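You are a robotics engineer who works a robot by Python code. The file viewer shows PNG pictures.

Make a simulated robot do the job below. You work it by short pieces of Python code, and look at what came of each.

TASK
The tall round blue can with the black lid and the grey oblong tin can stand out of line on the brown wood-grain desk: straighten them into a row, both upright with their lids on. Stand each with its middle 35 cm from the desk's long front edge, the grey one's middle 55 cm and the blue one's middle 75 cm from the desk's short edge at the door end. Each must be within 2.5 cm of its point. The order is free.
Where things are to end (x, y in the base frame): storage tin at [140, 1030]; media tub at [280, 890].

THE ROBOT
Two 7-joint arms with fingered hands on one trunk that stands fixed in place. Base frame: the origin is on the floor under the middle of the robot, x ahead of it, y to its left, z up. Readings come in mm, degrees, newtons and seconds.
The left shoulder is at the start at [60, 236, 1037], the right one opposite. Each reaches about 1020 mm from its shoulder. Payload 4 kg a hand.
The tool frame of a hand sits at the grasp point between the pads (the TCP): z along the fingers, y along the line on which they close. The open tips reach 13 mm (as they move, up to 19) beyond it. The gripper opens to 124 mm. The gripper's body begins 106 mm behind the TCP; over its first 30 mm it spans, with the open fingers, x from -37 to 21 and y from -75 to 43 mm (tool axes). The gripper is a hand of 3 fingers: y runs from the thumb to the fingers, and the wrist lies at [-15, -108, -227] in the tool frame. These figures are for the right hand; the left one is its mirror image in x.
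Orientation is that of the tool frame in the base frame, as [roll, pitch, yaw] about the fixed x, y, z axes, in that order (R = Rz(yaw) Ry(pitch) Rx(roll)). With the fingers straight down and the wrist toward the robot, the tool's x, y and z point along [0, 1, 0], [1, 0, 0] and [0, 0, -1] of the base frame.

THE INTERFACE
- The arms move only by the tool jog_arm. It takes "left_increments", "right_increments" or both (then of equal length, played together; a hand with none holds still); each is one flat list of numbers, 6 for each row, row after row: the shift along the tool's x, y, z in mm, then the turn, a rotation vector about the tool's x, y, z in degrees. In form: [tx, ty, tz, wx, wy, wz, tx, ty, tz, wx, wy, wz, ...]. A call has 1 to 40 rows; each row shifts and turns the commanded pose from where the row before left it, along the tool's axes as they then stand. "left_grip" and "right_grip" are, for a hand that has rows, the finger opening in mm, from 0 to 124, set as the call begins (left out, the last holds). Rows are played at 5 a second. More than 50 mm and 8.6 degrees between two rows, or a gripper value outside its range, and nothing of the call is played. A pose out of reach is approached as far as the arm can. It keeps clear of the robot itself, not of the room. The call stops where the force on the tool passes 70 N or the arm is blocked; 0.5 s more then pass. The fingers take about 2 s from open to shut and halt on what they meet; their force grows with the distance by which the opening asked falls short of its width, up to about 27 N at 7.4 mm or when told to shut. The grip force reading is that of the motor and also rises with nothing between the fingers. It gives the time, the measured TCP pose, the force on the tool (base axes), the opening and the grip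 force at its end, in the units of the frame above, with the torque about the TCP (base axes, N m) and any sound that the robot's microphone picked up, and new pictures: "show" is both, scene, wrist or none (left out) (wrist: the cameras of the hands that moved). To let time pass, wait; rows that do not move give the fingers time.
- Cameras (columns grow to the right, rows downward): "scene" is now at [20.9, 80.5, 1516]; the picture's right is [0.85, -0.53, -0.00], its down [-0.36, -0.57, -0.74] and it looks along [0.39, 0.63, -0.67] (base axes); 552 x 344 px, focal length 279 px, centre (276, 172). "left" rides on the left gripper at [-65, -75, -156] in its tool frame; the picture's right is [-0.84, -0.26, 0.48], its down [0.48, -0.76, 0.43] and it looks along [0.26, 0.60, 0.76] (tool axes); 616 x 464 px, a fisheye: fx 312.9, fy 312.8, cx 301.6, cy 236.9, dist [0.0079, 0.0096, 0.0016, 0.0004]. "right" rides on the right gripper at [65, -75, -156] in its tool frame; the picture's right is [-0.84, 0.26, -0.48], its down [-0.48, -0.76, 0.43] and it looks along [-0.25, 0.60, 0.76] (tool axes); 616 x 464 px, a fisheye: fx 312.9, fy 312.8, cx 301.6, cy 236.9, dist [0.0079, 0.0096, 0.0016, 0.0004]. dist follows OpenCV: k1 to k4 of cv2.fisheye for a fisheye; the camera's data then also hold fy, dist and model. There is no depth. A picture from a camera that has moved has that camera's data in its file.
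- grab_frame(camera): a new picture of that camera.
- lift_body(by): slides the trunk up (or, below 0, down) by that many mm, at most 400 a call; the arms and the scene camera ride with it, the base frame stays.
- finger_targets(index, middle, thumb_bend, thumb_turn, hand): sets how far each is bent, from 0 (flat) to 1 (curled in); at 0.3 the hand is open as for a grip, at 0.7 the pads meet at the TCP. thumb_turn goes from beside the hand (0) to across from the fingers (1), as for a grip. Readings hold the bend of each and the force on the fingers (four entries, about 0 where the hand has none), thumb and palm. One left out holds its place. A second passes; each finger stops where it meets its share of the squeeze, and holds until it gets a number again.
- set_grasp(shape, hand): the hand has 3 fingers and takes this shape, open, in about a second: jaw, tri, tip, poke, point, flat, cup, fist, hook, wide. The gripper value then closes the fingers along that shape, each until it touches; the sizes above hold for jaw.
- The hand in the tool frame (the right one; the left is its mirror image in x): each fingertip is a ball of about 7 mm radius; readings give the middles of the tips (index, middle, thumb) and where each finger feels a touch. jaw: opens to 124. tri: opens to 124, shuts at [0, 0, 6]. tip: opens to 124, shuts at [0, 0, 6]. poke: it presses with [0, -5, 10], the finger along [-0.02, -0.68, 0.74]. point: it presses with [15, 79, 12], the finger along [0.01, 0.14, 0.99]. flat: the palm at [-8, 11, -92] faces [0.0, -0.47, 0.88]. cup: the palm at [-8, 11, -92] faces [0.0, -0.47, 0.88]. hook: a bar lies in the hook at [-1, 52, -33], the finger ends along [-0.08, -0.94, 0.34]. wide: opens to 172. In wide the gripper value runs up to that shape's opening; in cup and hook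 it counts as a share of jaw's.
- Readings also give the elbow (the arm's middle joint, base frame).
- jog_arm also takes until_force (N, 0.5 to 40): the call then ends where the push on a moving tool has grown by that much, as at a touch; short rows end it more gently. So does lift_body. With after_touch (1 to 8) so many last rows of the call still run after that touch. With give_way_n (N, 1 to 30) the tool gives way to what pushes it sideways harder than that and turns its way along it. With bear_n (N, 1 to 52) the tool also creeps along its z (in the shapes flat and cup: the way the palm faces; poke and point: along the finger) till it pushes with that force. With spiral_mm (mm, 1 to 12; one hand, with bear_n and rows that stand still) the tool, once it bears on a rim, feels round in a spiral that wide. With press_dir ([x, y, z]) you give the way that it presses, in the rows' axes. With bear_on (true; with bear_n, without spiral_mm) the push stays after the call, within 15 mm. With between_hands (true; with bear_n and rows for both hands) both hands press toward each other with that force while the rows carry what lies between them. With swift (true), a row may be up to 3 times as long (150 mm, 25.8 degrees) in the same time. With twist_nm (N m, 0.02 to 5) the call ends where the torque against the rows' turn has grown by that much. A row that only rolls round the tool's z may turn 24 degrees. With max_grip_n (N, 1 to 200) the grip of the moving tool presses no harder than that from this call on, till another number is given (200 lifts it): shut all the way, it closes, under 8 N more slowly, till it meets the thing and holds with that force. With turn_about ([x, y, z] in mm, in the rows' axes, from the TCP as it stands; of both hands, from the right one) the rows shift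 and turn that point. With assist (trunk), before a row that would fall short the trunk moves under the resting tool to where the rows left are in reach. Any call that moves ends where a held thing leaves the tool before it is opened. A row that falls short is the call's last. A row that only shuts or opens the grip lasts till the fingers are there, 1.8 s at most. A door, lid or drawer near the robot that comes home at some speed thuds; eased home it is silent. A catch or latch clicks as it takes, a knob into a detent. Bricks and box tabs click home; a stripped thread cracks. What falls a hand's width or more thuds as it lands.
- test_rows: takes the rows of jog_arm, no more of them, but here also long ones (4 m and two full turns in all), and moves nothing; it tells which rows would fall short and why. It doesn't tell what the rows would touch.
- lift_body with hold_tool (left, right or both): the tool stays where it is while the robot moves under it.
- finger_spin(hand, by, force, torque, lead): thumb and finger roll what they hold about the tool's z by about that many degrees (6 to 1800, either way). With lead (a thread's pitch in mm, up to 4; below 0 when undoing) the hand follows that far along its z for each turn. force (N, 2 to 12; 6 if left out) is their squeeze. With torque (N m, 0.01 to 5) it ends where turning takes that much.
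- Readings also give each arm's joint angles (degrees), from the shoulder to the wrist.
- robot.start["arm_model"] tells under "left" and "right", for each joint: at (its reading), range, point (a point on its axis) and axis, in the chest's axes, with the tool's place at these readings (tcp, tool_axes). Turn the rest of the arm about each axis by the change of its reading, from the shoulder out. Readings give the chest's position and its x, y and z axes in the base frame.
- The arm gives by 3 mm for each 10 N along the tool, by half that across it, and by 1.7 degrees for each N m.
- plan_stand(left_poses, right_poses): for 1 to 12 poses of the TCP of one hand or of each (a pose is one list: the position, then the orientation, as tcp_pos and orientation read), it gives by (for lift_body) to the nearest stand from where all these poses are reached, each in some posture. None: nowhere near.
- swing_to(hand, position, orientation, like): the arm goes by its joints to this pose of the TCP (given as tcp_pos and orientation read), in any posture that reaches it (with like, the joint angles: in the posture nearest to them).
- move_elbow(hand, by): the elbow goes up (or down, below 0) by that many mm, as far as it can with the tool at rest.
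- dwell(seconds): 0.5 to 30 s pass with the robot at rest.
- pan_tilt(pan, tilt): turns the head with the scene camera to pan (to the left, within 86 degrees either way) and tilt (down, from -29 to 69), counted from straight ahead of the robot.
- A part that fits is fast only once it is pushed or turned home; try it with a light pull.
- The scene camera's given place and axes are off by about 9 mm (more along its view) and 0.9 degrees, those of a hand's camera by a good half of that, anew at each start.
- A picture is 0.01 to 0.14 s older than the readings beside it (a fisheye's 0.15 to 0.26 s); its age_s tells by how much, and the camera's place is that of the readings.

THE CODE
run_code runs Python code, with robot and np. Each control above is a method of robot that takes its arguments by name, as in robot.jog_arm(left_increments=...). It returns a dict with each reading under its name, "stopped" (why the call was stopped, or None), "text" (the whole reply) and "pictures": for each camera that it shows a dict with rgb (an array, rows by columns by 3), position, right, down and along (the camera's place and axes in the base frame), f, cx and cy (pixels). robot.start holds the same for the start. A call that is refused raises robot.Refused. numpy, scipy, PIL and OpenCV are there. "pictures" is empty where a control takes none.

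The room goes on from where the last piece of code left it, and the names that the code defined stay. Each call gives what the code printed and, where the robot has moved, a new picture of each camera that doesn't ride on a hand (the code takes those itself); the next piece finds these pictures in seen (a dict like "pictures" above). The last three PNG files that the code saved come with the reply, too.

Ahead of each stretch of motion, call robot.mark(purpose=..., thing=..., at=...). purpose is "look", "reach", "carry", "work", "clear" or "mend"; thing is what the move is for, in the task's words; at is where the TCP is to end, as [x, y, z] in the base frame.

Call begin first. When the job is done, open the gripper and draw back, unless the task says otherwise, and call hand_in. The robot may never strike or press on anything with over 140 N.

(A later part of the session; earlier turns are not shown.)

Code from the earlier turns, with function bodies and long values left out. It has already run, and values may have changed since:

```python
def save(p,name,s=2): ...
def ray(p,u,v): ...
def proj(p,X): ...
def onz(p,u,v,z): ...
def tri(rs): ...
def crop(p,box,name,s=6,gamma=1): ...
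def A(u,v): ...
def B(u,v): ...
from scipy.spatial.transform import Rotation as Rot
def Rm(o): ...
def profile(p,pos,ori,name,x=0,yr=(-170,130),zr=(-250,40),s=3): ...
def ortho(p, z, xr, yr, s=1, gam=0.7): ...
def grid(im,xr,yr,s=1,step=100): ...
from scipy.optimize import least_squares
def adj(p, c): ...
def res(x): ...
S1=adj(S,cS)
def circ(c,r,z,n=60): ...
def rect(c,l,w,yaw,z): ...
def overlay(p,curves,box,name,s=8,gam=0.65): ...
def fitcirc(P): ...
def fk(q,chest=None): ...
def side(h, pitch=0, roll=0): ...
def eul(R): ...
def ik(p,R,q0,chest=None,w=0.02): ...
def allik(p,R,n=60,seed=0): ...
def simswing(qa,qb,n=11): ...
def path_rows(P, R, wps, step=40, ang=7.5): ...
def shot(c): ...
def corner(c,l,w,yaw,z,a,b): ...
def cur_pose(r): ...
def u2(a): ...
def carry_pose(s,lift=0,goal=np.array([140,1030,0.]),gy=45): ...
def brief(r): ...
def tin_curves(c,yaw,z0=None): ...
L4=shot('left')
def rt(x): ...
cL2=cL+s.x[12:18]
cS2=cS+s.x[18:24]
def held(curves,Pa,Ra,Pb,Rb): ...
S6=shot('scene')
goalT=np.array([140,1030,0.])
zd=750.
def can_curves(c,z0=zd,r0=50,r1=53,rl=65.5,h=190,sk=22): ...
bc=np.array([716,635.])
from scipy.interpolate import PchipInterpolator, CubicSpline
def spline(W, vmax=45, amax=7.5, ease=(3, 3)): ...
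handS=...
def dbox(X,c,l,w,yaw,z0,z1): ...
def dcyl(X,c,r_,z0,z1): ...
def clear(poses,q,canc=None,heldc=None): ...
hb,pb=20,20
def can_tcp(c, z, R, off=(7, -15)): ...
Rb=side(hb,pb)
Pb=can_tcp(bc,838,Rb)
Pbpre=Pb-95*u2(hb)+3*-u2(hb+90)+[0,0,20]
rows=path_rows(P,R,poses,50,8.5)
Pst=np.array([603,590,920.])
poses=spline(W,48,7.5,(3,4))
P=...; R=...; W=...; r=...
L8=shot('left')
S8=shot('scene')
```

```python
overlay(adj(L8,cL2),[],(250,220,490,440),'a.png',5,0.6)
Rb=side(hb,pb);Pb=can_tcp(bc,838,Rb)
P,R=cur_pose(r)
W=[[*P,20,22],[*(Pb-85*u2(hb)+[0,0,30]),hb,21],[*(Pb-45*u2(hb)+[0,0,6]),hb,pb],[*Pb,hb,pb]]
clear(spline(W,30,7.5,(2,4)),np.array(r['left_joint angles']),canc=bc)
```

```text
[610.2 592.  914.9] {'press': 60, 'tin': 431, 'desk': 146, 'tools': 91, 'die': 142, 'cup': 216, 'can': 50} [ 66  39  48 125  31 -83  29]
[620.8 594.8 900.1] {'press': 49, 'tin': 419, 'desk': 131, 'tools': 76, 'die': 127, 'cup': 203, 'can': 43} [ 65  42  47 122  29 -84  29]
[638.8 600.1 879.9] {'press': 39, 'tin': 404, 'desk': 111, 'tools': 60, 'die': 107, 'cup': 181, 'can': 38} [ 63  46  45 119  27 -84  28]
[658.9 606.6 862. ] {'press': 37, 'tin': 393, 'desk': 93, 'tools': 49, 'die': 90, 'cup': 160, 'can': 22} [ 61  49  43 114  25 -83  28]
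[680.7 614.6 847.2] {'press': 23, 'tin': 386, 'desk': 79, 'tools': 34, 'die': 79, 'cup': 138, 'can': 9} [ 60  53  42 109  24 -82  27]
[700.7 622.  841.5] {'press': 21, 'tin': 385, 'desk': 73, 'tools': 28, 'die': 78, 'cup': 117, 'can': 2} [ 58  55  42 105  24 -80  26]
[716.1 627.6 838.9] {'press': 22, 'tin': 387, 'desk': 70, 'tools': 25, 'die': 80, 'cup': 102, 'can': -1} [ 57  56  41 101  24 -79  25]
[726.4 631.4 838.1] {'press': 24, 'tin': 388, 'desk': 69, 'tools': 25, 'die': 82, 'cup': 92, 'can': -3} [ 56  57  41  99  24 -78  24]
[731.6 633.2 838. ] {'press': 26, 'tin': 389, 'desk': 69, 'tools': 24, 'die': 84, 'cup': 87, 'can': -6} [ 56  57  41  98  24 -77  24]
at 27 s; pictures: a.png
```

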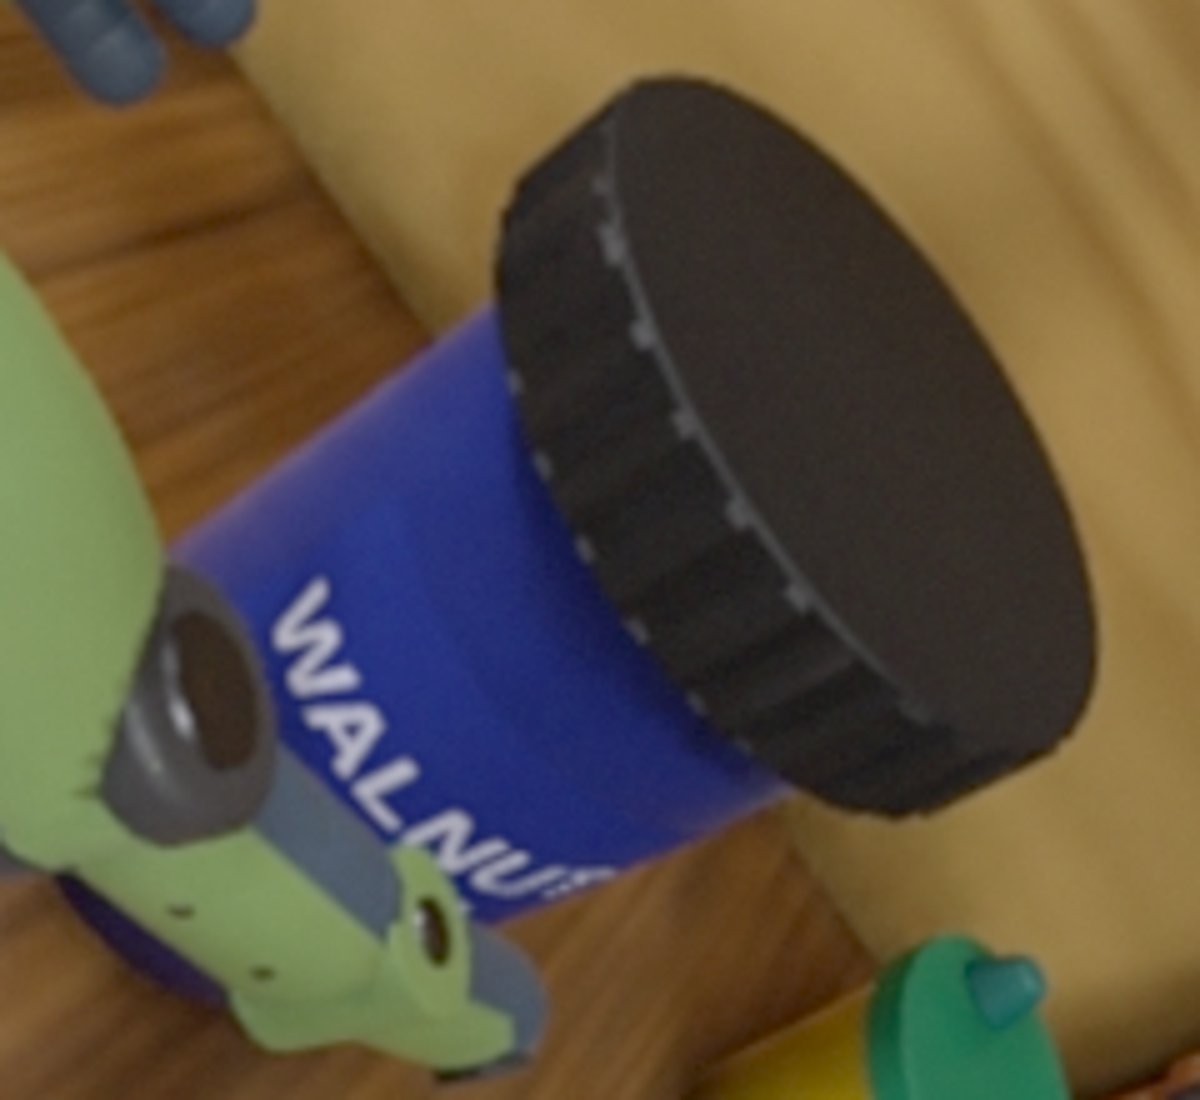

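```python
f8=lambda q:(250+q[0]/5,220+q[1]/5); f6=lambda q:(320+q[0]/12,105+q[1]/12); f4=lambda q:(490+q[0]/10,385+q[1]/10)
data=[(adj(L8,cL2),f8,dict(top=[(660,74),(730,92),(850,185),(970,335),(1060,500),(1098,650),(1075,725),(925,712),(800,590),(690,420),(620,240)],skirt=[(498,250),(515,385),(585,555),(700,712),(800,792),(880,816)],side=[(490,303),(330,425),(175,545),(790,797),(650,862),(500,922)],bot=[(60,885),(130,955),(220,1005)])),
(adj(S6,cS2),f6,dict(top=[(240,215),(310,162),(420,143),(540,168),(640,225),(688,300),(290,335),(400,380),(500,392)],skirt=[(222,300),(300,412),(400,452),(500,460),(620,430)],side=[(240,400),(215,570),(195,700),(602,460),(555,610),(510,750)],bot=[(205,765),(270,822),(370,848),(460,822)])),
(adj(L4,cL2),f4,dict(top=[(1000,160),(1070,290)],skirt=[(893,215)],side=[(900,288),(550,475),(200,648)],bot=[(160,700),(165,780)]))]
def dpoly(pt,poly):
    a=poly[:-1];b=poly[1:];d=b-a;tt=np.clip(((pt-a)*d).sum(1)/(d*d).sum(1),0,1);return np.min(np.linalg.norm(a+tt[:,None]*d-pt,axis=1))
def canres(x,data):
    cx,cy,z0,h,sk,r0,r1,rl=x[:8];c=np.array([cx,cy]);rr=[]
    for p,f,o in data:
        for k,cv in (('top',circ(c,rl,z0+h,200)),('skirt',circ(c,rl+1,z0+h-sk,200)),('bot',circ(c,r0,z0,200))):
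            pl=proj(p,cv);rr+=[dpoly(np.array(f(q)),pl) for q in o.get(k,[])]
        for q in o.get('side',[]):
            o_,d=ray(p,*f(q));tt=(c-o_[:2])@d[:2]/(d[:2]@d[:2]);X=o_+d*tt
            rr.append((np.linalg.norm(X[:2]-c)-(r0+(r1-r0)*(X[2]-z0)/(h-sk)))*p['f']/tt)
    return np.array(rr+[(z0-751)/3])
s=least_squares(canres,[716,635,750,196,25,51,55,66],args=(data,),loss='soft_l1');print(s.x,np.abs(s.fun).max(),np.sqrt(np.mean(s.fun**2)))
canp=s.x.copy();bc=canp[:2]
Pb=can_tcp(bc,842,Rb);Ppre=Pb-80*u2(hb)+[0,0,14]
qn=np.array(r['left_joint angles'])
qp,e=ik(Ppre,Rb,np.array([36,42,12,115,27,-76,50.]));print(qp,fk(qp)[2][3])
simswing(qn,qp,6)
goalB=np.array([280,890.]);Pe=can_tcp(goalB,842,Rb)
Wc=[[*Pb,hb,pb],[*(Pb+[-8,3,70]),hb,pb],[650,665,1030,hb,pb],[520,740,1070,hb,pb],[380,835,1060,hb,pb],[*(Pe+[0,0,130]),hb,pb],[*(Pe+[0,0,12]),hb,pb]]
clear([(Ppre,Rb),(Pb-40*u2(hb),Rb),(Pb,Rb)]+spline(Wc,45,7.5,(3,4)),qp)
```

```text
[710.8 633.1 757.1 187.9  23.4  51.7  53.6  65.2] 2.045230454536219 0.6463632148621747
[ 37.2  40.9  11.6 115.3  32.4 -74.6  48.1] [ 296.5  488.5 1237.3]
0.0 [605.  589.9 925.1] z [ 9.  3. -4.] x [-3. -1. -9.] wrist [438.2 415.1 994.9] elbow [ 192.4  553.6 1239.7]
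0.2 [614.8 590.2 902.7] z [ 9.  3. -4.] x [-3. -1. -9.] wrist [448.5 416.2 975.4] elbow [ 215.2  544.9 1237.1]
0.4 [624.  591.6 884. ] z [ 9.  3. -4.] x [-3. -1. -9.] wrist [457.8 417.8 957.4] elbow [ 237.2  533.9 1235.6]
0.6 [632.8 594.3 869.5] z [ 9.  3. -4.] x [-3. -1. -9.] wrist [466.5 420.2 941.8] elbow [ 258.3  520.8 1235.1]
0.8 [641.7 598.5 859.9] z [ 9.  3. -4.] x [-3. -1. -9.] wrist [474.7 423.6 928.9] elbow [ 278.1  505.6 1235.7]
1.0 [651.2 604.  856. ] z [ 9.  3. -3.] x [-3. -1. -9.] wrist [483.  428.2 919.4] elbow [ 296.5  488.5 1237.3]
[651.2 604.  856. ] {'press': 97, 'tin': 504, 'desk': 87, 'tools': 41, 'die': 87, 'cup': 168} [ 37  41  12 115  32 -75  48]
[688.8 617.6 842. ] {'press': 96, 'tin': 500, 'desk': 73, 'tools': 28, 'die': 77, 'cup': 129} [ 36  45  11 107  33 -72  45]
[726.4 631.3 842. ] {'press': 89, 'tin': 501, 'desk': 73, 'tools': 28, 'die': 84, 'cup': 92} [ 35  48  12  99  35 -68  42]
[726.2 631.4 852.8] {'press': 93, 'tin': 505, 'desk': 84, 'tools': 39, 'die': 89, 'cup': 92} [ 35  47  12 100  35 -67  41]
[724.4 632.1 874.3] {'press': 102, 'tin': 511, 'desk': 106, 'tools': 61, 'die': 101, 'cup': 95} [ 35  44  12 101  36 -67  40]
[719.5 633.9 906.2] {'press': 116, 'tin': 519, 'desk': 138, 'tools': 93, 'die': 123, 'cup': 108} [ 35  40  13 103  38 -65  38]
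[707.8 638.7 947.4] {'press': 135, 'tin': 528, 'desk': 179, 'tools': 134, 'die': 158, 'cup': 139} [ 35  35  13 105  40 -63  36]
[688.9 646.9 985.2] {'press': 154, 'tin': 514, 'desk': 217, 'tools': 172, 'die': 195, 'cup': 179} [ 36  29  14 108  42 -60  34]
[ 663.9  658.4 1018.4] {'press': 155, 'tin': 495, 'desk': 250, 'tools': 206, 'die': 233, 'cup': 221} [ 37  23  13 111  43 -57  33]
[ 631.1  674.7 1040.7] {'press': 151, 'tin': 467, 'desk': 272, 'tools': 228, 'die': 268, 'cup': 262} [ 40  17  13 114  41 -53  34]
[ 595.7  694.5 1055.6] {'press': 136, 'tin': 435, 'desk': 287, 'tools': 248, 'die': 301, 'cup': 301} [ 43  13  11 117  38 -49  37]
[ 559.6  715.8 1065.6] {'press': 116, 'tin': 401, 'desk': 297, 'tools': 263, 'die': 334, 'cup': 339} [ 46   9   9 119  34 -45  40]
[ 523.   738.1 1070. ] {'press': 91, 'tin': 365, 'desk': 301, 'tools': 271, 'die': 365, 'cup': 376} [ 50   6   7 121  27 -41  45]
[ 486.8  761.6 1069.4] {'press': 71, 'tin': 328, 'desk': 301, 'tools': 275, 'die': 396, 'cup': 412} [ 54   4   5 121  18 -38  52]
[ 451.3  786.  1067.6] {'press': 62, 'tin': 291, 'desk': 299, 'tools': 284, 'die': 428, 'cup': 448} [ 58   3   2 121   8 -36  60]
[ 416.   810.7 1064.6] {'press': 60, 'tin': 254, 'desk': 296, 'tools': 297, 'die': 461, 'cup': 484} [ 61   3   0 121  -3 -35  70]
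[ 380.4  834.7 1060.1] {'press': 55, 'tin': 218, 'desk': 291, 'tools': 314, 'die': 484, 'cup': 521} [ 65   4  -2 119 -14 -35  79]
[ 346.7  856.3 1044.7] {'press': 49, 'tin': 179, 'desk': 276, 'tools': 324, 'die': 483, 'cup': 553} [ 69   6  -4 118 -23 -37  87]
[ 317.7  874.5 1018.6] {'press': 48, 'tin': 137, 'desk': 250, 'tools': 327, 'die': 480, 'cup': 578} [ 73   9  -6 116 -29 -41  91]
[297.2 887.3 983.3] {'press': 53, 'tin': 95, 'desk': 215, 'tools': 321, 'die': 476, 'cup': 592} [ 76  14  -7 115 -31 -46  93]
[295.6 888.2 940.3] {'press': 48, 'tin': 68, 'desk': 172, 'tools': 297, 'die': 471, 'cup': 587} [ 76  20  -7 114 -30 -50  90]
[295.6 888.2 905.8] {'press': 38, 'tin': 57, 'desk': 137, 'tools': 279, 'die': 466, 'cup': 583} [ 76  24  -7 114 -28 -54  89]
[295.6 888.2 879.9] {'press': 37, 'tin': 56, 'desk': 111, 'tools': 268, 'die': 462, 'cup': 582} [ 76  27  -7 113 -27 -56  88]
[295.6 888.2 862.6] {'press': 36, 'tin': 57, 'desk': 94, 'tools': 262, 'die': 460, 'cup': 582} [ 76  30  -7 112 -27 -58  87]
[295.6 888.2 854. ] {'press': 33, 'tin': 58, 'desk': 85, 'tools': 259, 'die': 458, 'cup': 582} [ 77  31  -7 112 -27 -59  87]
at 27 s; pictures: none, as the robot has not moved
```

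```python
robot.mark(purpose='reach',thing='tall round blue can',at=[float(x) for x in Pb])
r=robot.swing_to(hand='left',position=[float(x) for x in Ppre],orientation=[float(x) for x in eul(Rb)],like=[float(x) for x in qp]);brief(r)
L9=shot('left');S9=shot('scene')
def canc(c,dz=0): return can_curves(c,z0=canp[2]+dz,h=canp[3],sk=canp[4],r0=canp[5],r1=canp[6],rl=canp[7])
overlay(adj(L9,cL2),canc(bc),None,'a.png',2,0.7)
```

```text
t 29.5
stopped None
left_tcp_pos [651.4, 604.9, 855.0]
left_orientation [180.0, 70.0, -160.2]
left_contact_force [0.2, 0.5, 0.2]
left_ft_torque [-0.02, 0.02, -0.01]
left_gripper_width 116.1
left_grip_force 0.1
left_finger forces [0.1, 0.0, 0.0, 0.1, 0.0, 0.1]
left_fingertips [[-8.1, 68.9, 4.7], [8.3, 69.2, 5.2], [0.1, -69.1, 2.2]]
left_joint angles [36.7, 40.6, 10.9, 115.7, 32.3, -74.4, 48.5]
left_elbow [296.3, 486.0, 1240.3]
[]
at 30 s; pictures: scene, a.png
```

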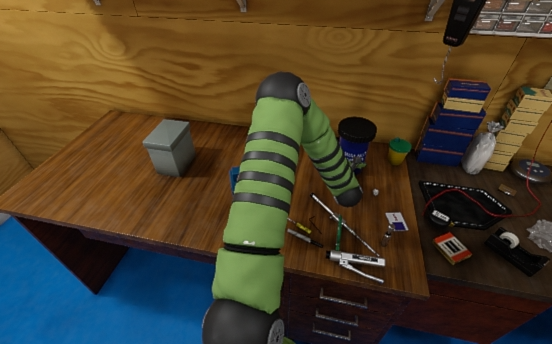

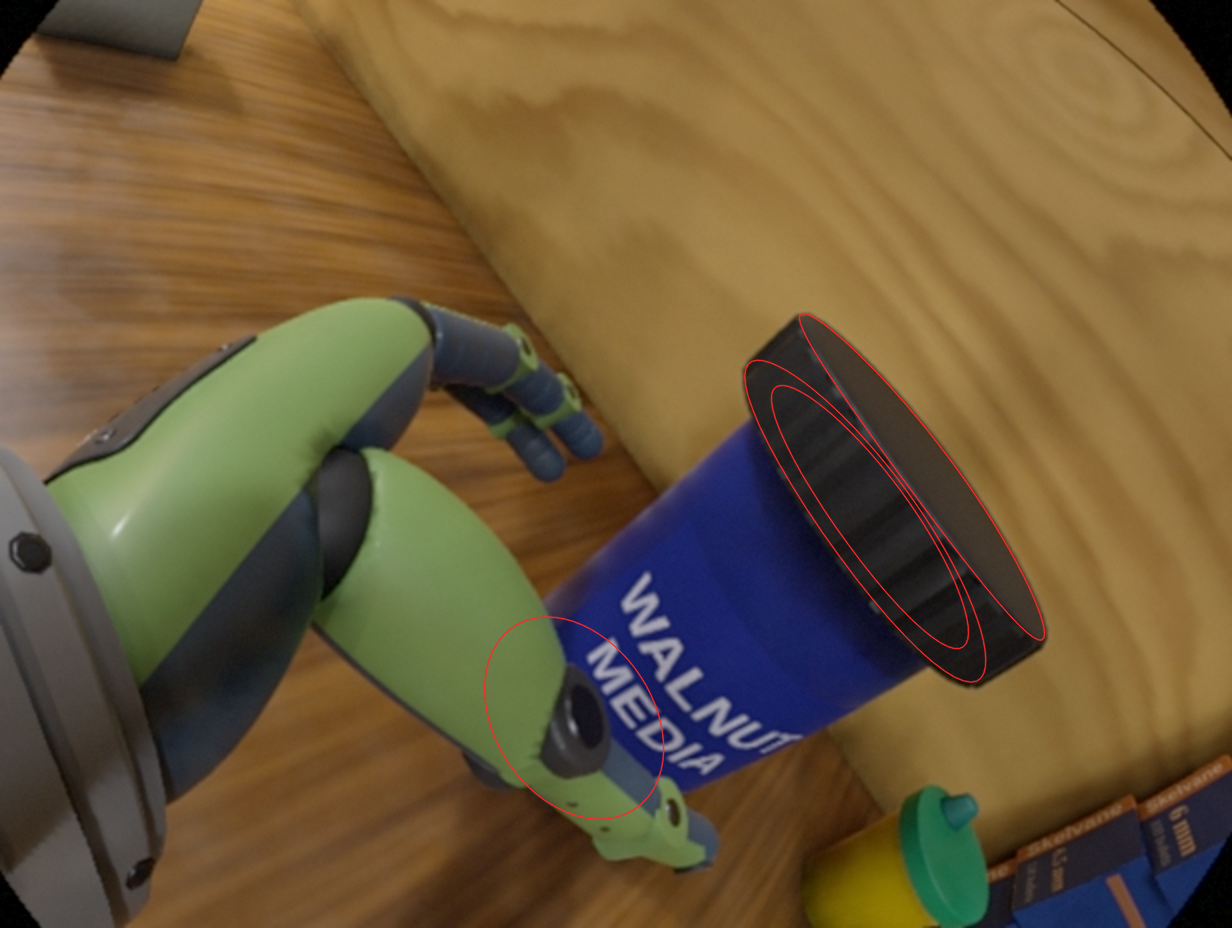

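```python
P,R=cur_pose(r)
Pb=can_tcp(bc,842,Rb,(7,-17))
m1=Pb-45*u2(hb)+3*u2(hb+90)+[0,0,4];m2=Pb-18*u2(hb)+2.5*u2(hb+90)
rows=path_rows(P,R,[(m1,Rb),(m2,Rb)],19)+path_rows(m2,Rb,[(Pb,Rb)],7)
robot.mark(purpose='reach',thing='tall round blue can',at=[float(x) for x in Pb])
r=robot.jog_arm(left_increments=rows);brief(r)
if np.linalg.norm(r['left_contact_force'])<6 and r['stopped'] is None:
    r=robot.jog_arm(left_increments=[0]*6,left_grip=80);brief(r)
L10=shot('left');overlay(adj(L10,cL2),canc(bc),None,'a.png',2,0.7)
```

```text
t 32.3
stopped None
left_tcp_pos [726.0, 633.8, 843.9]
left_orientation [-179.9, 69.8, -159.7]
left_contact_force [0.4, -0.7, -0.3]
left_ft_torque [0.02, -0.01, -0.02]
left_gripper_width 116.1
left_grip_force 0.0
left_finger forces [0.0, 0.0, 0.0, 0.0, 0.0, 0.1]
left_fingertips [[-8.1, 68.9, 4.7], [8.3, 69.2, 5.2], [0.1, -69.1, 2.2]]
left_joint angles [34.5, 47.5, 10.6, 99.3, 35.5, -67.5, 42.0]
left_elbow [327.7, 484.0, 1205.8]
["left joints allow a turn about the tool's z of: [360.0, -250.0]"]
t 33.8
stopped None
left_tcp_pos [725.7, 634.3, 844.1]
left_orientation [179.8, 69.8, -160.0]
left_contact_force [0.2, 0.9, 0.7]
left_ft_torque [0.07, 0.0, 0.0]
left_gripper_width 103.6
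left_grip_force 26.9
left_finger forces [19.3, 10.7, 0.1, 0.1, 30.0, 0.1]
left_fingertips [[-8.3, 58.8, 6.2], [8.8, 60.5, 5.0], [-0.5, -49.9, 6.1]]
left_joint angles [34.5, 47.5, 10.5, 99.3, 35.4, -67.6, 42.0]
left_elbow [327.7, 484.0, 1205.8]
["left joints allow a turn about the tool's z of: [360.0, -250.0]"]
at 34 s; pictures: scene, a.png
```

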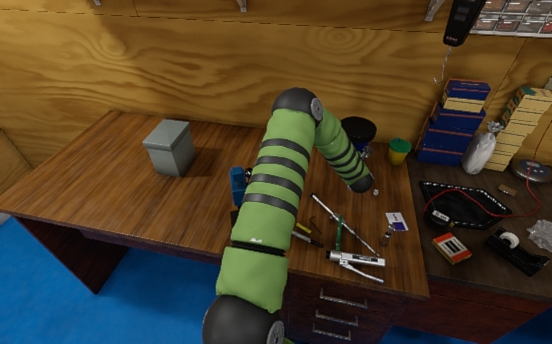

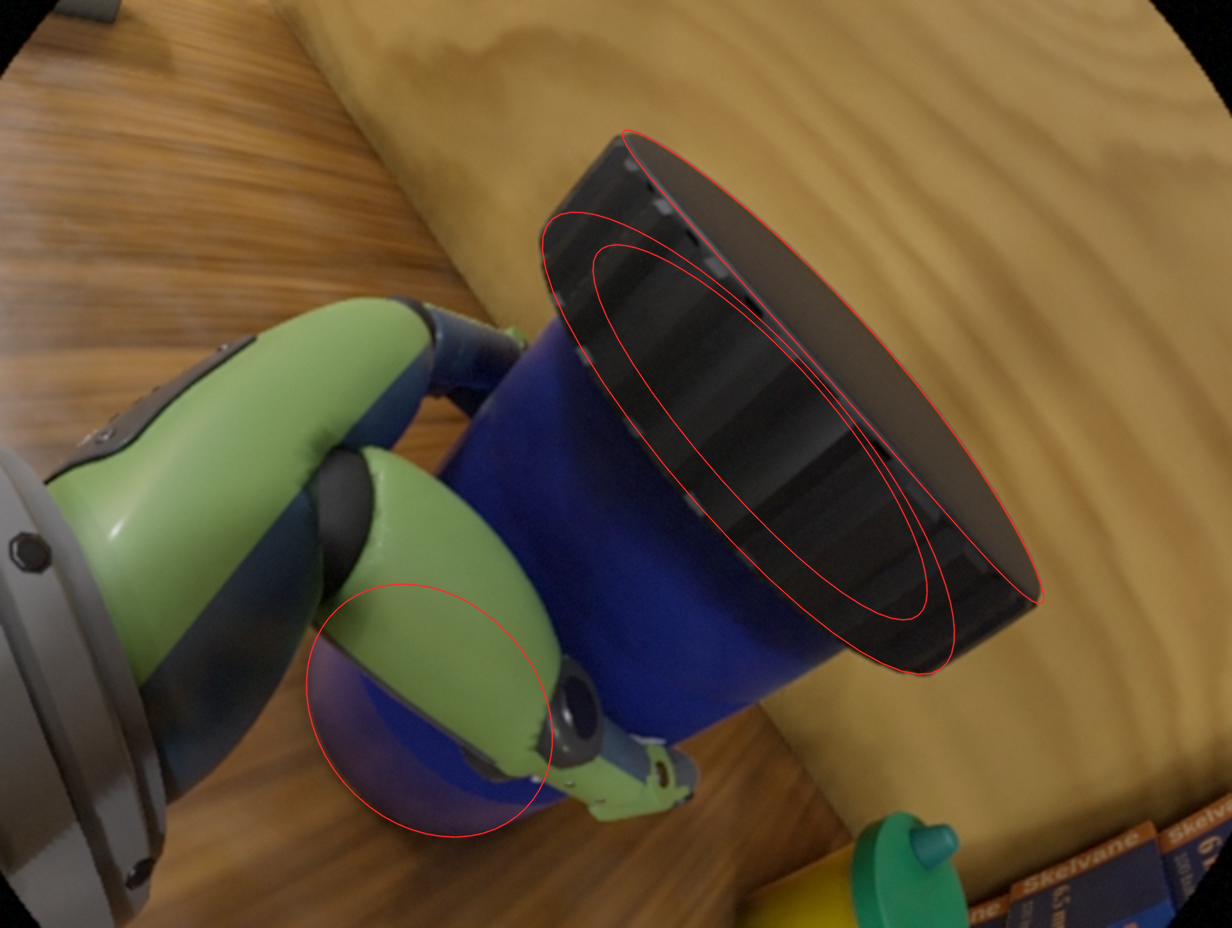

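```python
Pb,Rbg=cur_pose(r)
Rz=Rot.from_euler('z',-6,degrees=True).as_matrix()
Pe=np.r_[goalB,0]+Rz@(Pb-np.r_[bc,0]);print(Pe)
robot.mark(purpose='carry',thing='tall round blue can',at=[float(x) for x in Pe])
r=robot.jog_arm(left_increments=path_rows(Pb,Rbg,[(Pb+[0,0,dz],Rbg) for dz in (5,14,25,33,36)],30)+[0]*12);brief(r)
Pn,Rn=cur_pose(r)
L11=shot('left');overlay(adj(L11,cL2),held(canc(bc),Pb,Rbg,Pn,Rn),None,'a.png',2,0.7)
```

```text
[295.  889.7 844.1]
t 35.6
stopped None
left_tcp_pos [725.4, 632.6, 879.0]
left_orientation [-179.9, 69.8, -159.7]
left_contact_force [0.1, 0.0, -1.5]
left_ft_torque [-0.02, -0.01, -0.02]
left_gripper_width 105.0
left_grip_force 27.4
left_finger forces [20.2, 11.3, 0.0, 0.0, 31.6, 0.0]
left_fingertips [[-8.0, 58.0, 4.6], [8.8, 60.5, 5.0], [0.0, -51.1, 5.7]]
left_joint angles [33.8, 43.4, 11.1, 100.7, 37.8, -66.0, 39.8]
left_elbow [315.8, 474.7, 1228.0]
["left joints allow a turn about the tool's z of: [360.0, -260.0]"]
at 36 s; pictures: scene, a.png
```

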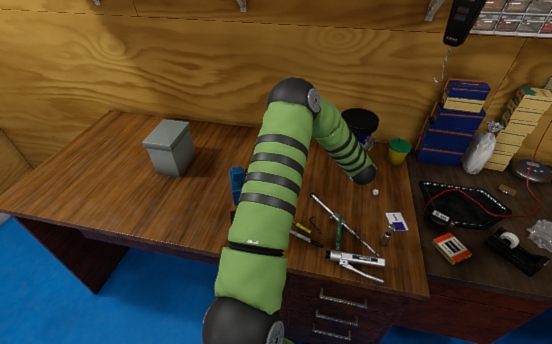

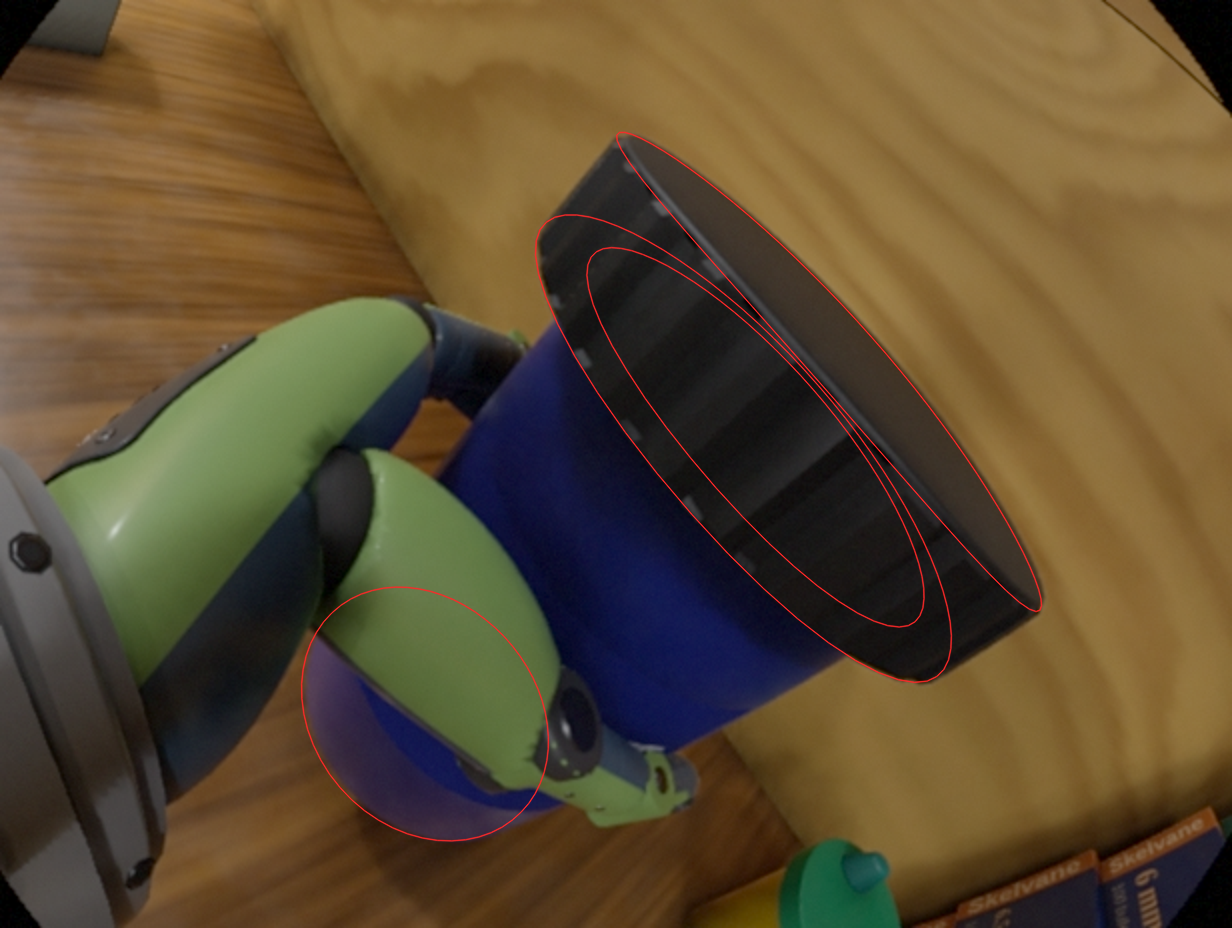

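```python
P,R=cur_pose(r)
Wc=[[*P,20,20],[715,637,950,20,20],[650,670,1040,20,20],[520,745,1078,19,20],[380,840,1070,16,20],[*(Pe+[5,-1,140]),14,20],[*(Pe+[0,0,70]),14,20],[*(Pe+[0,0,12]),14,20]]
poses=spline(Wc,42,7.5,(3,5))
# keep the can's own level: apply the grasp's small orientation offset
off=side(20,20).T@Rbg
poses=[(p_,R_@off) for p_,R_ in poses]
clear(poses[6::2],np.array(r['left_joint angles']))
rows=path_rows(P,R,poses,50,8.5)+[0]*12
tr=robot.test_rows(left_increments=rows)['text'];print(tr)
if 'every row is in reach' in tr:
    robot.mark(purpose='carry',thing='tall round blue can',at=[float(x) for x in Pe])
    r=robot.jog_arm(left_increments=rows);brief(r)
    Pn,Rn=cur_pose(r)
    cv_=held(canc(bc),Pb,Rbg,Pn,Rn);print(cv_[0][:-1].mean(0),cv_[3][:-1].mean(0))
    L12=shot('left');overlay(adj(L12,cL2),cv_+tin_curves(goalT,45),None,'a.png',2,0.7)
```

```text
[ 622.2  685.1 1053.8] {'press': 152, 'tin': 458, 'desk': 285, 'tools': 243, 'die': 286, 'cup': 279} [ 38  15   9 114  42 -50  34]
[ 553.7  724.5 1074.8] {'press': 116, 'tin': 395, 'desk': 306, 'tools': 275, 'die': 349, 'cup': 352} [ 44   8   6 118  32 -42  41]
[ 484.7  768.1 1077.5] {'press': 77, 'tin': 326, 'desk': 309, 'tools': 286, 'die': 411, 'cup': 421} [ 52   3   1 120  15 -36  54]
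[ 417.6  814.8 1073.9] {'press': 70, 'tin': 259, 'desk': 305, 'tools': 312, 'die': 477, 'cup': 491} [ 60   3  -3 119 -11 -33  76]
[ 351.4  858.1 1057. ] {'press': 66, 'tin': 191, 'desk': 288, 'tools': 340, 'die': 483, 'cup': 557} [ 68   6  -7 115 -34 -36  96]
[303.9 886.9 998.4] {'press': 73, 'tin': 111, 'desk': 230, 'tools': 328, 'die': 476, 'cup': 595} [ 75  14  -9 112 -43 -46 101]
[295.1 889.6 924.3] {'press': 60, 'tin': 60, 'desk': 156, 'tools': 298, 'die': 467, 'cup': 591} [ 76  23 -10 111 -39 -53  96]
[295.  889.7 876.6] {'press': 53, 'tin': 54, 'desk': 108, 'tools': 285, 'die': 461, 'cup': 588} [ 76  29 -10 110 -37 -57  93]
[295.  889.7 856.1] {'press': 46, 'tin': 54, 'desk': 88, 'tools': 281, 'die': 458, 'cup': 588} [ 77  32 -10 109 -36 -59  92]
every row is in reach
left fingertips at the last pose, as now bent (base frame): [[291.0, 946.0, 861.0], [284.0, 947.0, 845.0], [315.0, 840.0, 852.0]]
t 40.8
stopped None
left_tcp_pos [298.2, 888.8, 857.1]
left_orientation [179.2, 70.1, -166.6]
left_contact_force [0.2, 0.1, -1.7]
left_ft_torque [0.01, 0.01, -0.02]
left_gripper_width 105.9
left_grip_force 27.0
left_finger forces [22.1, 12.4, 0.0, 0.0, 34.6, 0.0]
left_fingertips [[-7.9, 59.3, 5.3], [8.8, 60.5, 5.0], [1.5, -49.7, 5.6]]
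left_joint angles [77.0, 31.3, -9.1, 109.1, -35.7, -59.1, 91.7]
left_elbow [106.2, 565.5, 1258.8]
["left joints allow a turn about the tool's z of: [300.0, -40.0]"]
[283.6 889.6 770.1] [282.8 888.7 958. ]
at 41 s; pictures: scene, a.png
```

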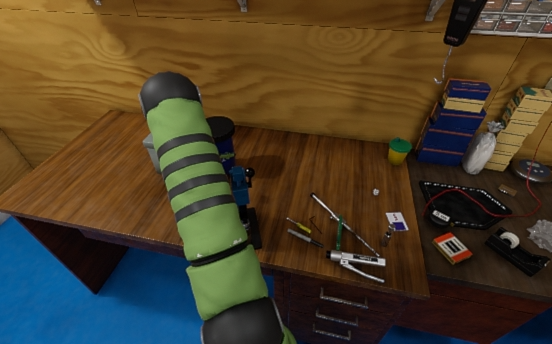

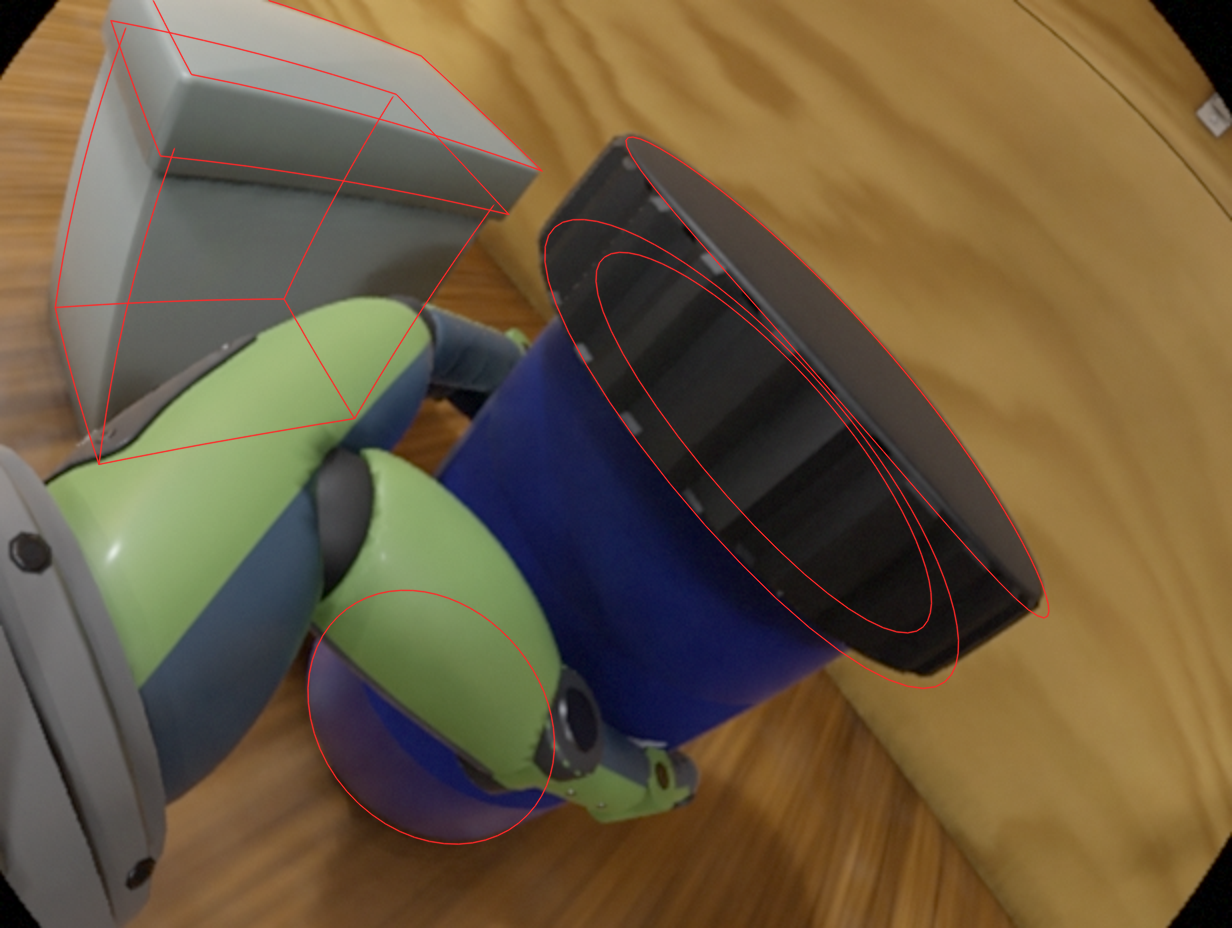

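```python
P,R=cur_pose(r)
robot.mark(purpose='carry',thing='tall round blue can',at=[float(x) for x in Pe])
r=robot.jog_arm(left_increments=path_rows(P,R,[(Pe+[0,0,4],R)],4.9)+path_rows(Pe+[0,0,4],R,[(Pe+[0,0,-4],R)],2.1),until_force=3);brief(r)
L13=shot('left');overlay(adj(L13,cL2),canc(goalB)+tin_curves(goalT,45),None,'a.png',2,0.7)
Pn,Rn=cur_pose(r)
Rh=side(14,20)
a1=Pn-35*u2(14)+3*u2(104)+[0,0,6];a2=Pn-80*u2(14)+0*u2(104)+[0,0,30]
Wr=[[*Pn,14,20],[*a1,14,20],[*a2,16,20],[195,835,950,20,22],[170,780,1060,24,25]]
pr=spline(Wr,40,7.5,(3,3))
clear(pr,np.array(r['left_joint angles']),canc=goalB)
```

```text
t 42.7
stopped stopped in row 6 (left hand): the force on the tool changed by as much as was asked; the commanded pose now lies on the row's line, as far along as the tool got
left_tcp_pos [292.9, 891.0, 843.5]
left_orientation [178.9, 70.0, -166.7]
left_contact_force [-0.7, -0.2, -0.5]
left_ft_torque [0.08, 0.0, 0.02]
left_gripper_width 105.9
left_grip_force 27.3
left_finger forces [22.0, 11.8, 0.1, 0.0, 33.6, 0.0]
left_fingertips [[-7.9, 59.3, 5.3], [8.8, 60.5, 5.0], [-0.7, -50.5, 6.3]]
left_joint angles [77.4, 33.0, -9.2, 108.5, -35.6, -60.2, 91.3]
left_elbow [105.7, 573.8, 1246.0]
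["left joints allow a turn about the tool's z of: [300.0, -50.0]", "stopped in row 6 (left hand): the force on the tool changed by as much as was asked; the commanded pose now lies on the row's line, as far along as the tool got"]
[283.6 889.9 844.3] {'press': 53, 'tin': 46, 'desk': 76, 'tools': 282, 'die': 458, 'cup': 599, 'can': 0} [ 78  33 -10 108 -37 -61  93]
[265.4 886.9 847.7] {'press': 65, 'tin': 35, 'desk': 79, 'tools': 284, 'die': 461, 'cup': 614, 'can': 4} [ 80  32 -10 109 -39 -62  94]
[239.3 881.  856.4] {'press': 82, 'tin': 23, 'desk': 88, 'tools': 287, 'die': 465, 'cup': 635, 'can': 17} [ 82  31 -11 111 -41 -63  95]
[212.5 869.  878.5] {'press': 98, 'tin': 11, 'desk': 110, 'tools': 290, 'die': 470, 'cup': 654, 'can': 31} [ 83  27 -12 115 -42 -64  95]
[202.8 853.3 911.2] {'press': 100, 'tin': 22, 'desk': 142, 'tools': 289, 'die': 476, 'cup': 658, 'can': 23} [ 83  21 -13 120 -42 -62  95]
[196.2 837.6 944.7] {'press': 85, 'tin': 43, 'desk': 176, 'tools': 292, 'die': 482, 'cup': 661, 'can': 27} [ 82  14 -13 124 -42 -59  96]
[188.3 821.4 977.7] {'press': 69, 'tin': 73, 'desk': 209, 'tools': 299, 'die': 487, 'cup': 668, 'can': 46} [ 82   8 -14 128 -43 -55  96]
[ 180.7  805.  1010.6] {'press': 55, 'tin': 108, 'desk': 242, 'tools': 310, 'die': 493, 'cup': 676, 'can': 73} [ 82   1 -14 131 -45 -50  98]
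[ 175.2  792.6 1035.3] {'press': 46, 'tin': 133, 'desk': 267, 'tools': 321, 'die': 497, 'cup': 683, 'can': 97} [ 82  -4 -14 132 -46 -46 100]
[ 171.7  784.2 1051.8] {'press': 47, 'tin': 151, 'desk': 283, 'tools': 329, 'die': 499, 'cup': 688, 'can': 113} [ 83  -8 -14 133 -48 -44 101]
[ 170.  780. 1060.] {'press': 50, 'tin': 160, 'desk': 291, 'tools': 333, 'die': 501, 'cup': 691, 'can': 122} [ 83  -9 -14 133 -49 -42 102]
at 43 s; pictures: scene, a.png
```

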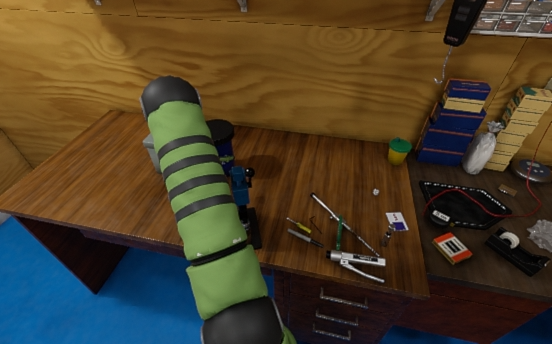

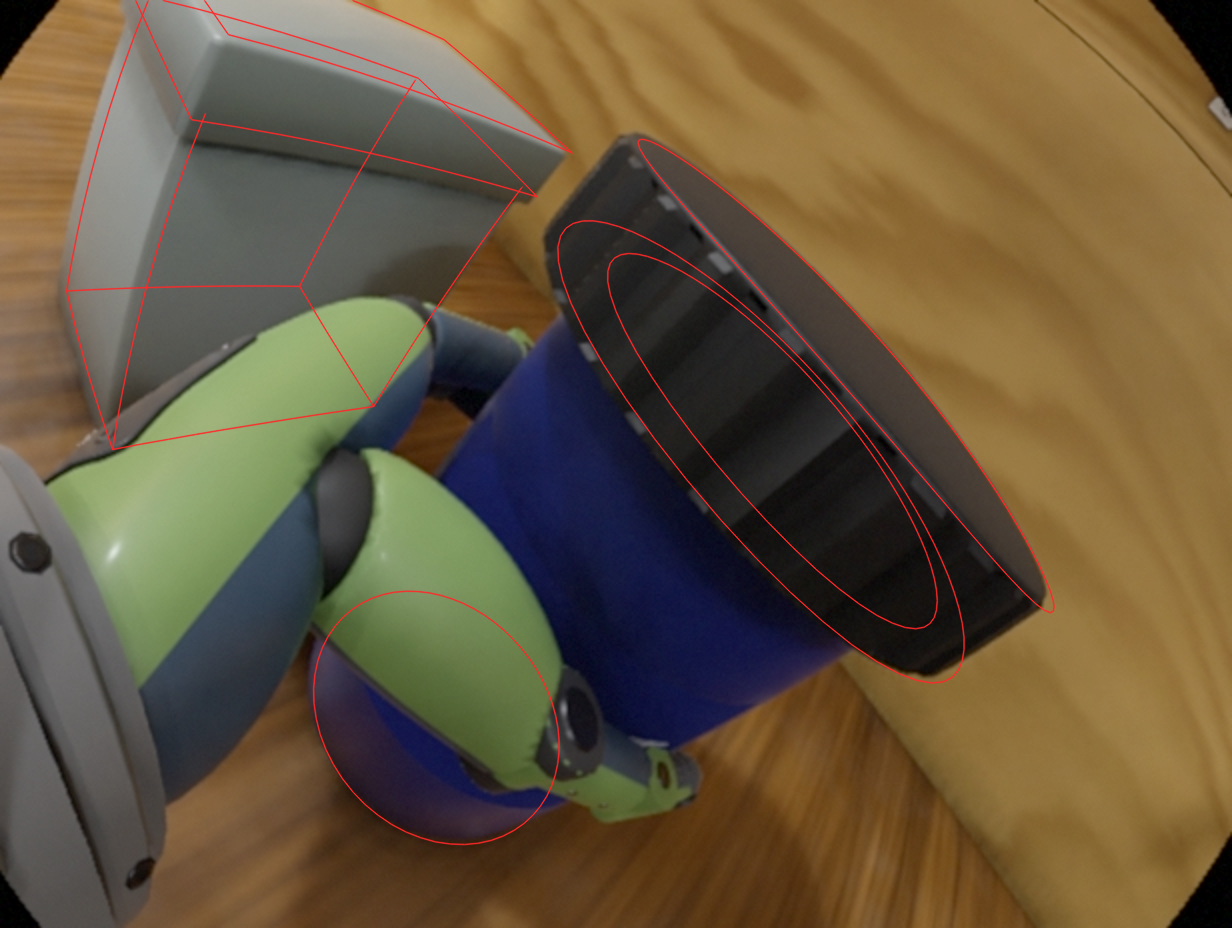

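```python
u_,v_=u2(13.5),u2(103.5)
Wr=[[*Pn,13.5,20],[*(Pn-30*u_+3*v_+[0,0,4]),14,20],[*(Pn-60*u_-2*v_+[0,0,14]),16,20],[*(Pn-88*u_-18*v_+[0,0,45]),19,21],[175,828,950,20,22],[100,800,1010,15,24]]
pr=spline(Wr,36,7.5,(3,3))
clear(pr,np.array(r['left_joint angles']),canc=np.array([278.5,891]))
rows=path_rows(Pn,Rn,pr,50,8.5)
print(robot.test_rows(left_increments=rows)['text'])
```

```text
[284.1 890.5 844.2] {'press': 54, 'tin': 46, 'desk': 75, 'tools': 283, 'die': 458, 'cup': 599, 'can': 0} [ 78  33 -10 108 -38 -60  93]
[266.7 887.7 846.8] {'press': 65, 'tin': 35, 'desk': 78, 'tools': 284, 'die': 460, 'cup': 613, 'can': 4} [ 80  33 -10 109 -39 -62  94]
[242.5 879.3 853.7] {'press': 77, 'tin': 27, 'desk': 85, 'tools': 284, 'die': 464, 'cup': 631, 'can': 12} [ 81  31 -11 112 -40 -63  94]
[220.4 861.7 874.3] {'press': 87, 'tin': 22, 'desk': 106, 'tools': 279, 'die': 469, 'cup': 643, 'can': 21} [ 82  26 -12 117 -38 -64  93]
[203.6 846.7 901.6] {'press': 93, 'tin': 26, 'desk': 133, 'tools': 280, 'die': 475, 'cup': 654, 'can': 23} [ 82  21 -13 122 -40 -63  93]
[187.7 835.3 931.3] {'press': 83, 'tin': 33, 'desk': 163, 'tools': 289, 'die': 480, 'cup': 667, 'can': 33} [ 83  16 -14 124 -42 -61  95]
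[167.6 824.3 958.4] {'press': 76, 'tin': 53, 'desk': 190, 'tools': 302, 'die': 485, 'cup': 686, 'can': 55} [ 85  12 -15 126 -47 -60  98]
[142.8 813.8 981.6] {'press': 80, 'tin': 75, 'desk': 213, 'tools': 321, 'die': 489, 'cup': 712, 'can': 86} [ 87   8 -17 126 -54 -60 102]
[122.2 806.7 996.8] {'press': 90, 'tin': 93, 'desk': 228, 'tools': 338, 'die': 492, 'cup': 734, 'can': 109} [ 89   7 -19 126 -60 -61 106]
[ 107.5  802.2 1005.8] {'press': 101, 'tin': 106, 'desk': 237, 'tools': 350, 'die': 493, 'cup': 750, 'can': 125} [ 91   6 -20 125 -65 -62 109]
[ 100.  800. 1010.] {'press': 107, 'tin': 112, 'desk': 241, 'tools': 356, 'die': 493, 'cup': 758, 'can': 133} [ 91   6 -21 124 -67 -63 110]
every row is in reach
left fingertips at the last pose, as now bent (base frame): [[93.0, 859.0, 1013.0], [86.0, 858.0, 998.0], [119.0, 753.0, 1006.0]]
at 43 s; pictures: scene
```

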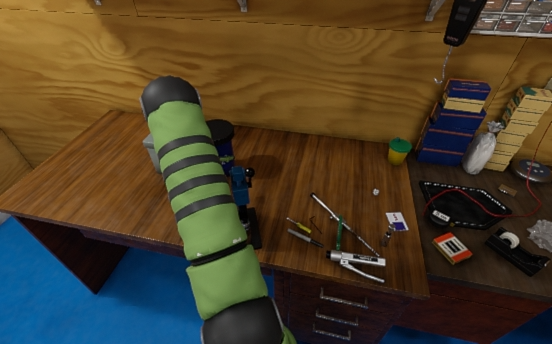

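```python
robot.mark(purpose='clear',thing='tall round blue can',at=[100.,800.,1010.])
r=robot.jog_arm(left_increments=[0]*6+rows+[0]*6,left_grip=124);brief(r)
L14=shot('left');S14=shot('scene')
cv_=canc(goalB)+tin_curves(goalT,45)
overlay(adj(L14,cL2),cv_,None,'a.png',2,0.7)
overlay(adj(S14,cS2),cv_,None,'b.png',3,0.8)
```

```text
t 47.1
stopped None
left_tcp_pos [100.8, 798.3, 1009.3]
left_orientation [-179.1, 65.9, -164.3]
left_contact_force [0.8, -0.6, 0.3]
left_ft_torque [0.01, 0.02, 0.0]
left_gripper_width 123.7
left_grip_force 0.1
left_finger forces [0.1, 0.0, 0.1, 0.1, 0.0, 0.1]
left_fingertips [[-7.8, 68.2, 5.0], [8.6, 69.4, 5.3], [-1.0, -69.0, 2.1]]
left_joint angles [90.9, 5.4, -21.1, 124.3, -67.2, -63.4, 110.2]
left_elbow [44.3, 438.4, 1378.8]
["left joints allow a turn about the tool's z of: [310.0, -40.0]"]
at 47 s; pictures: scene, a.png, b.png
```

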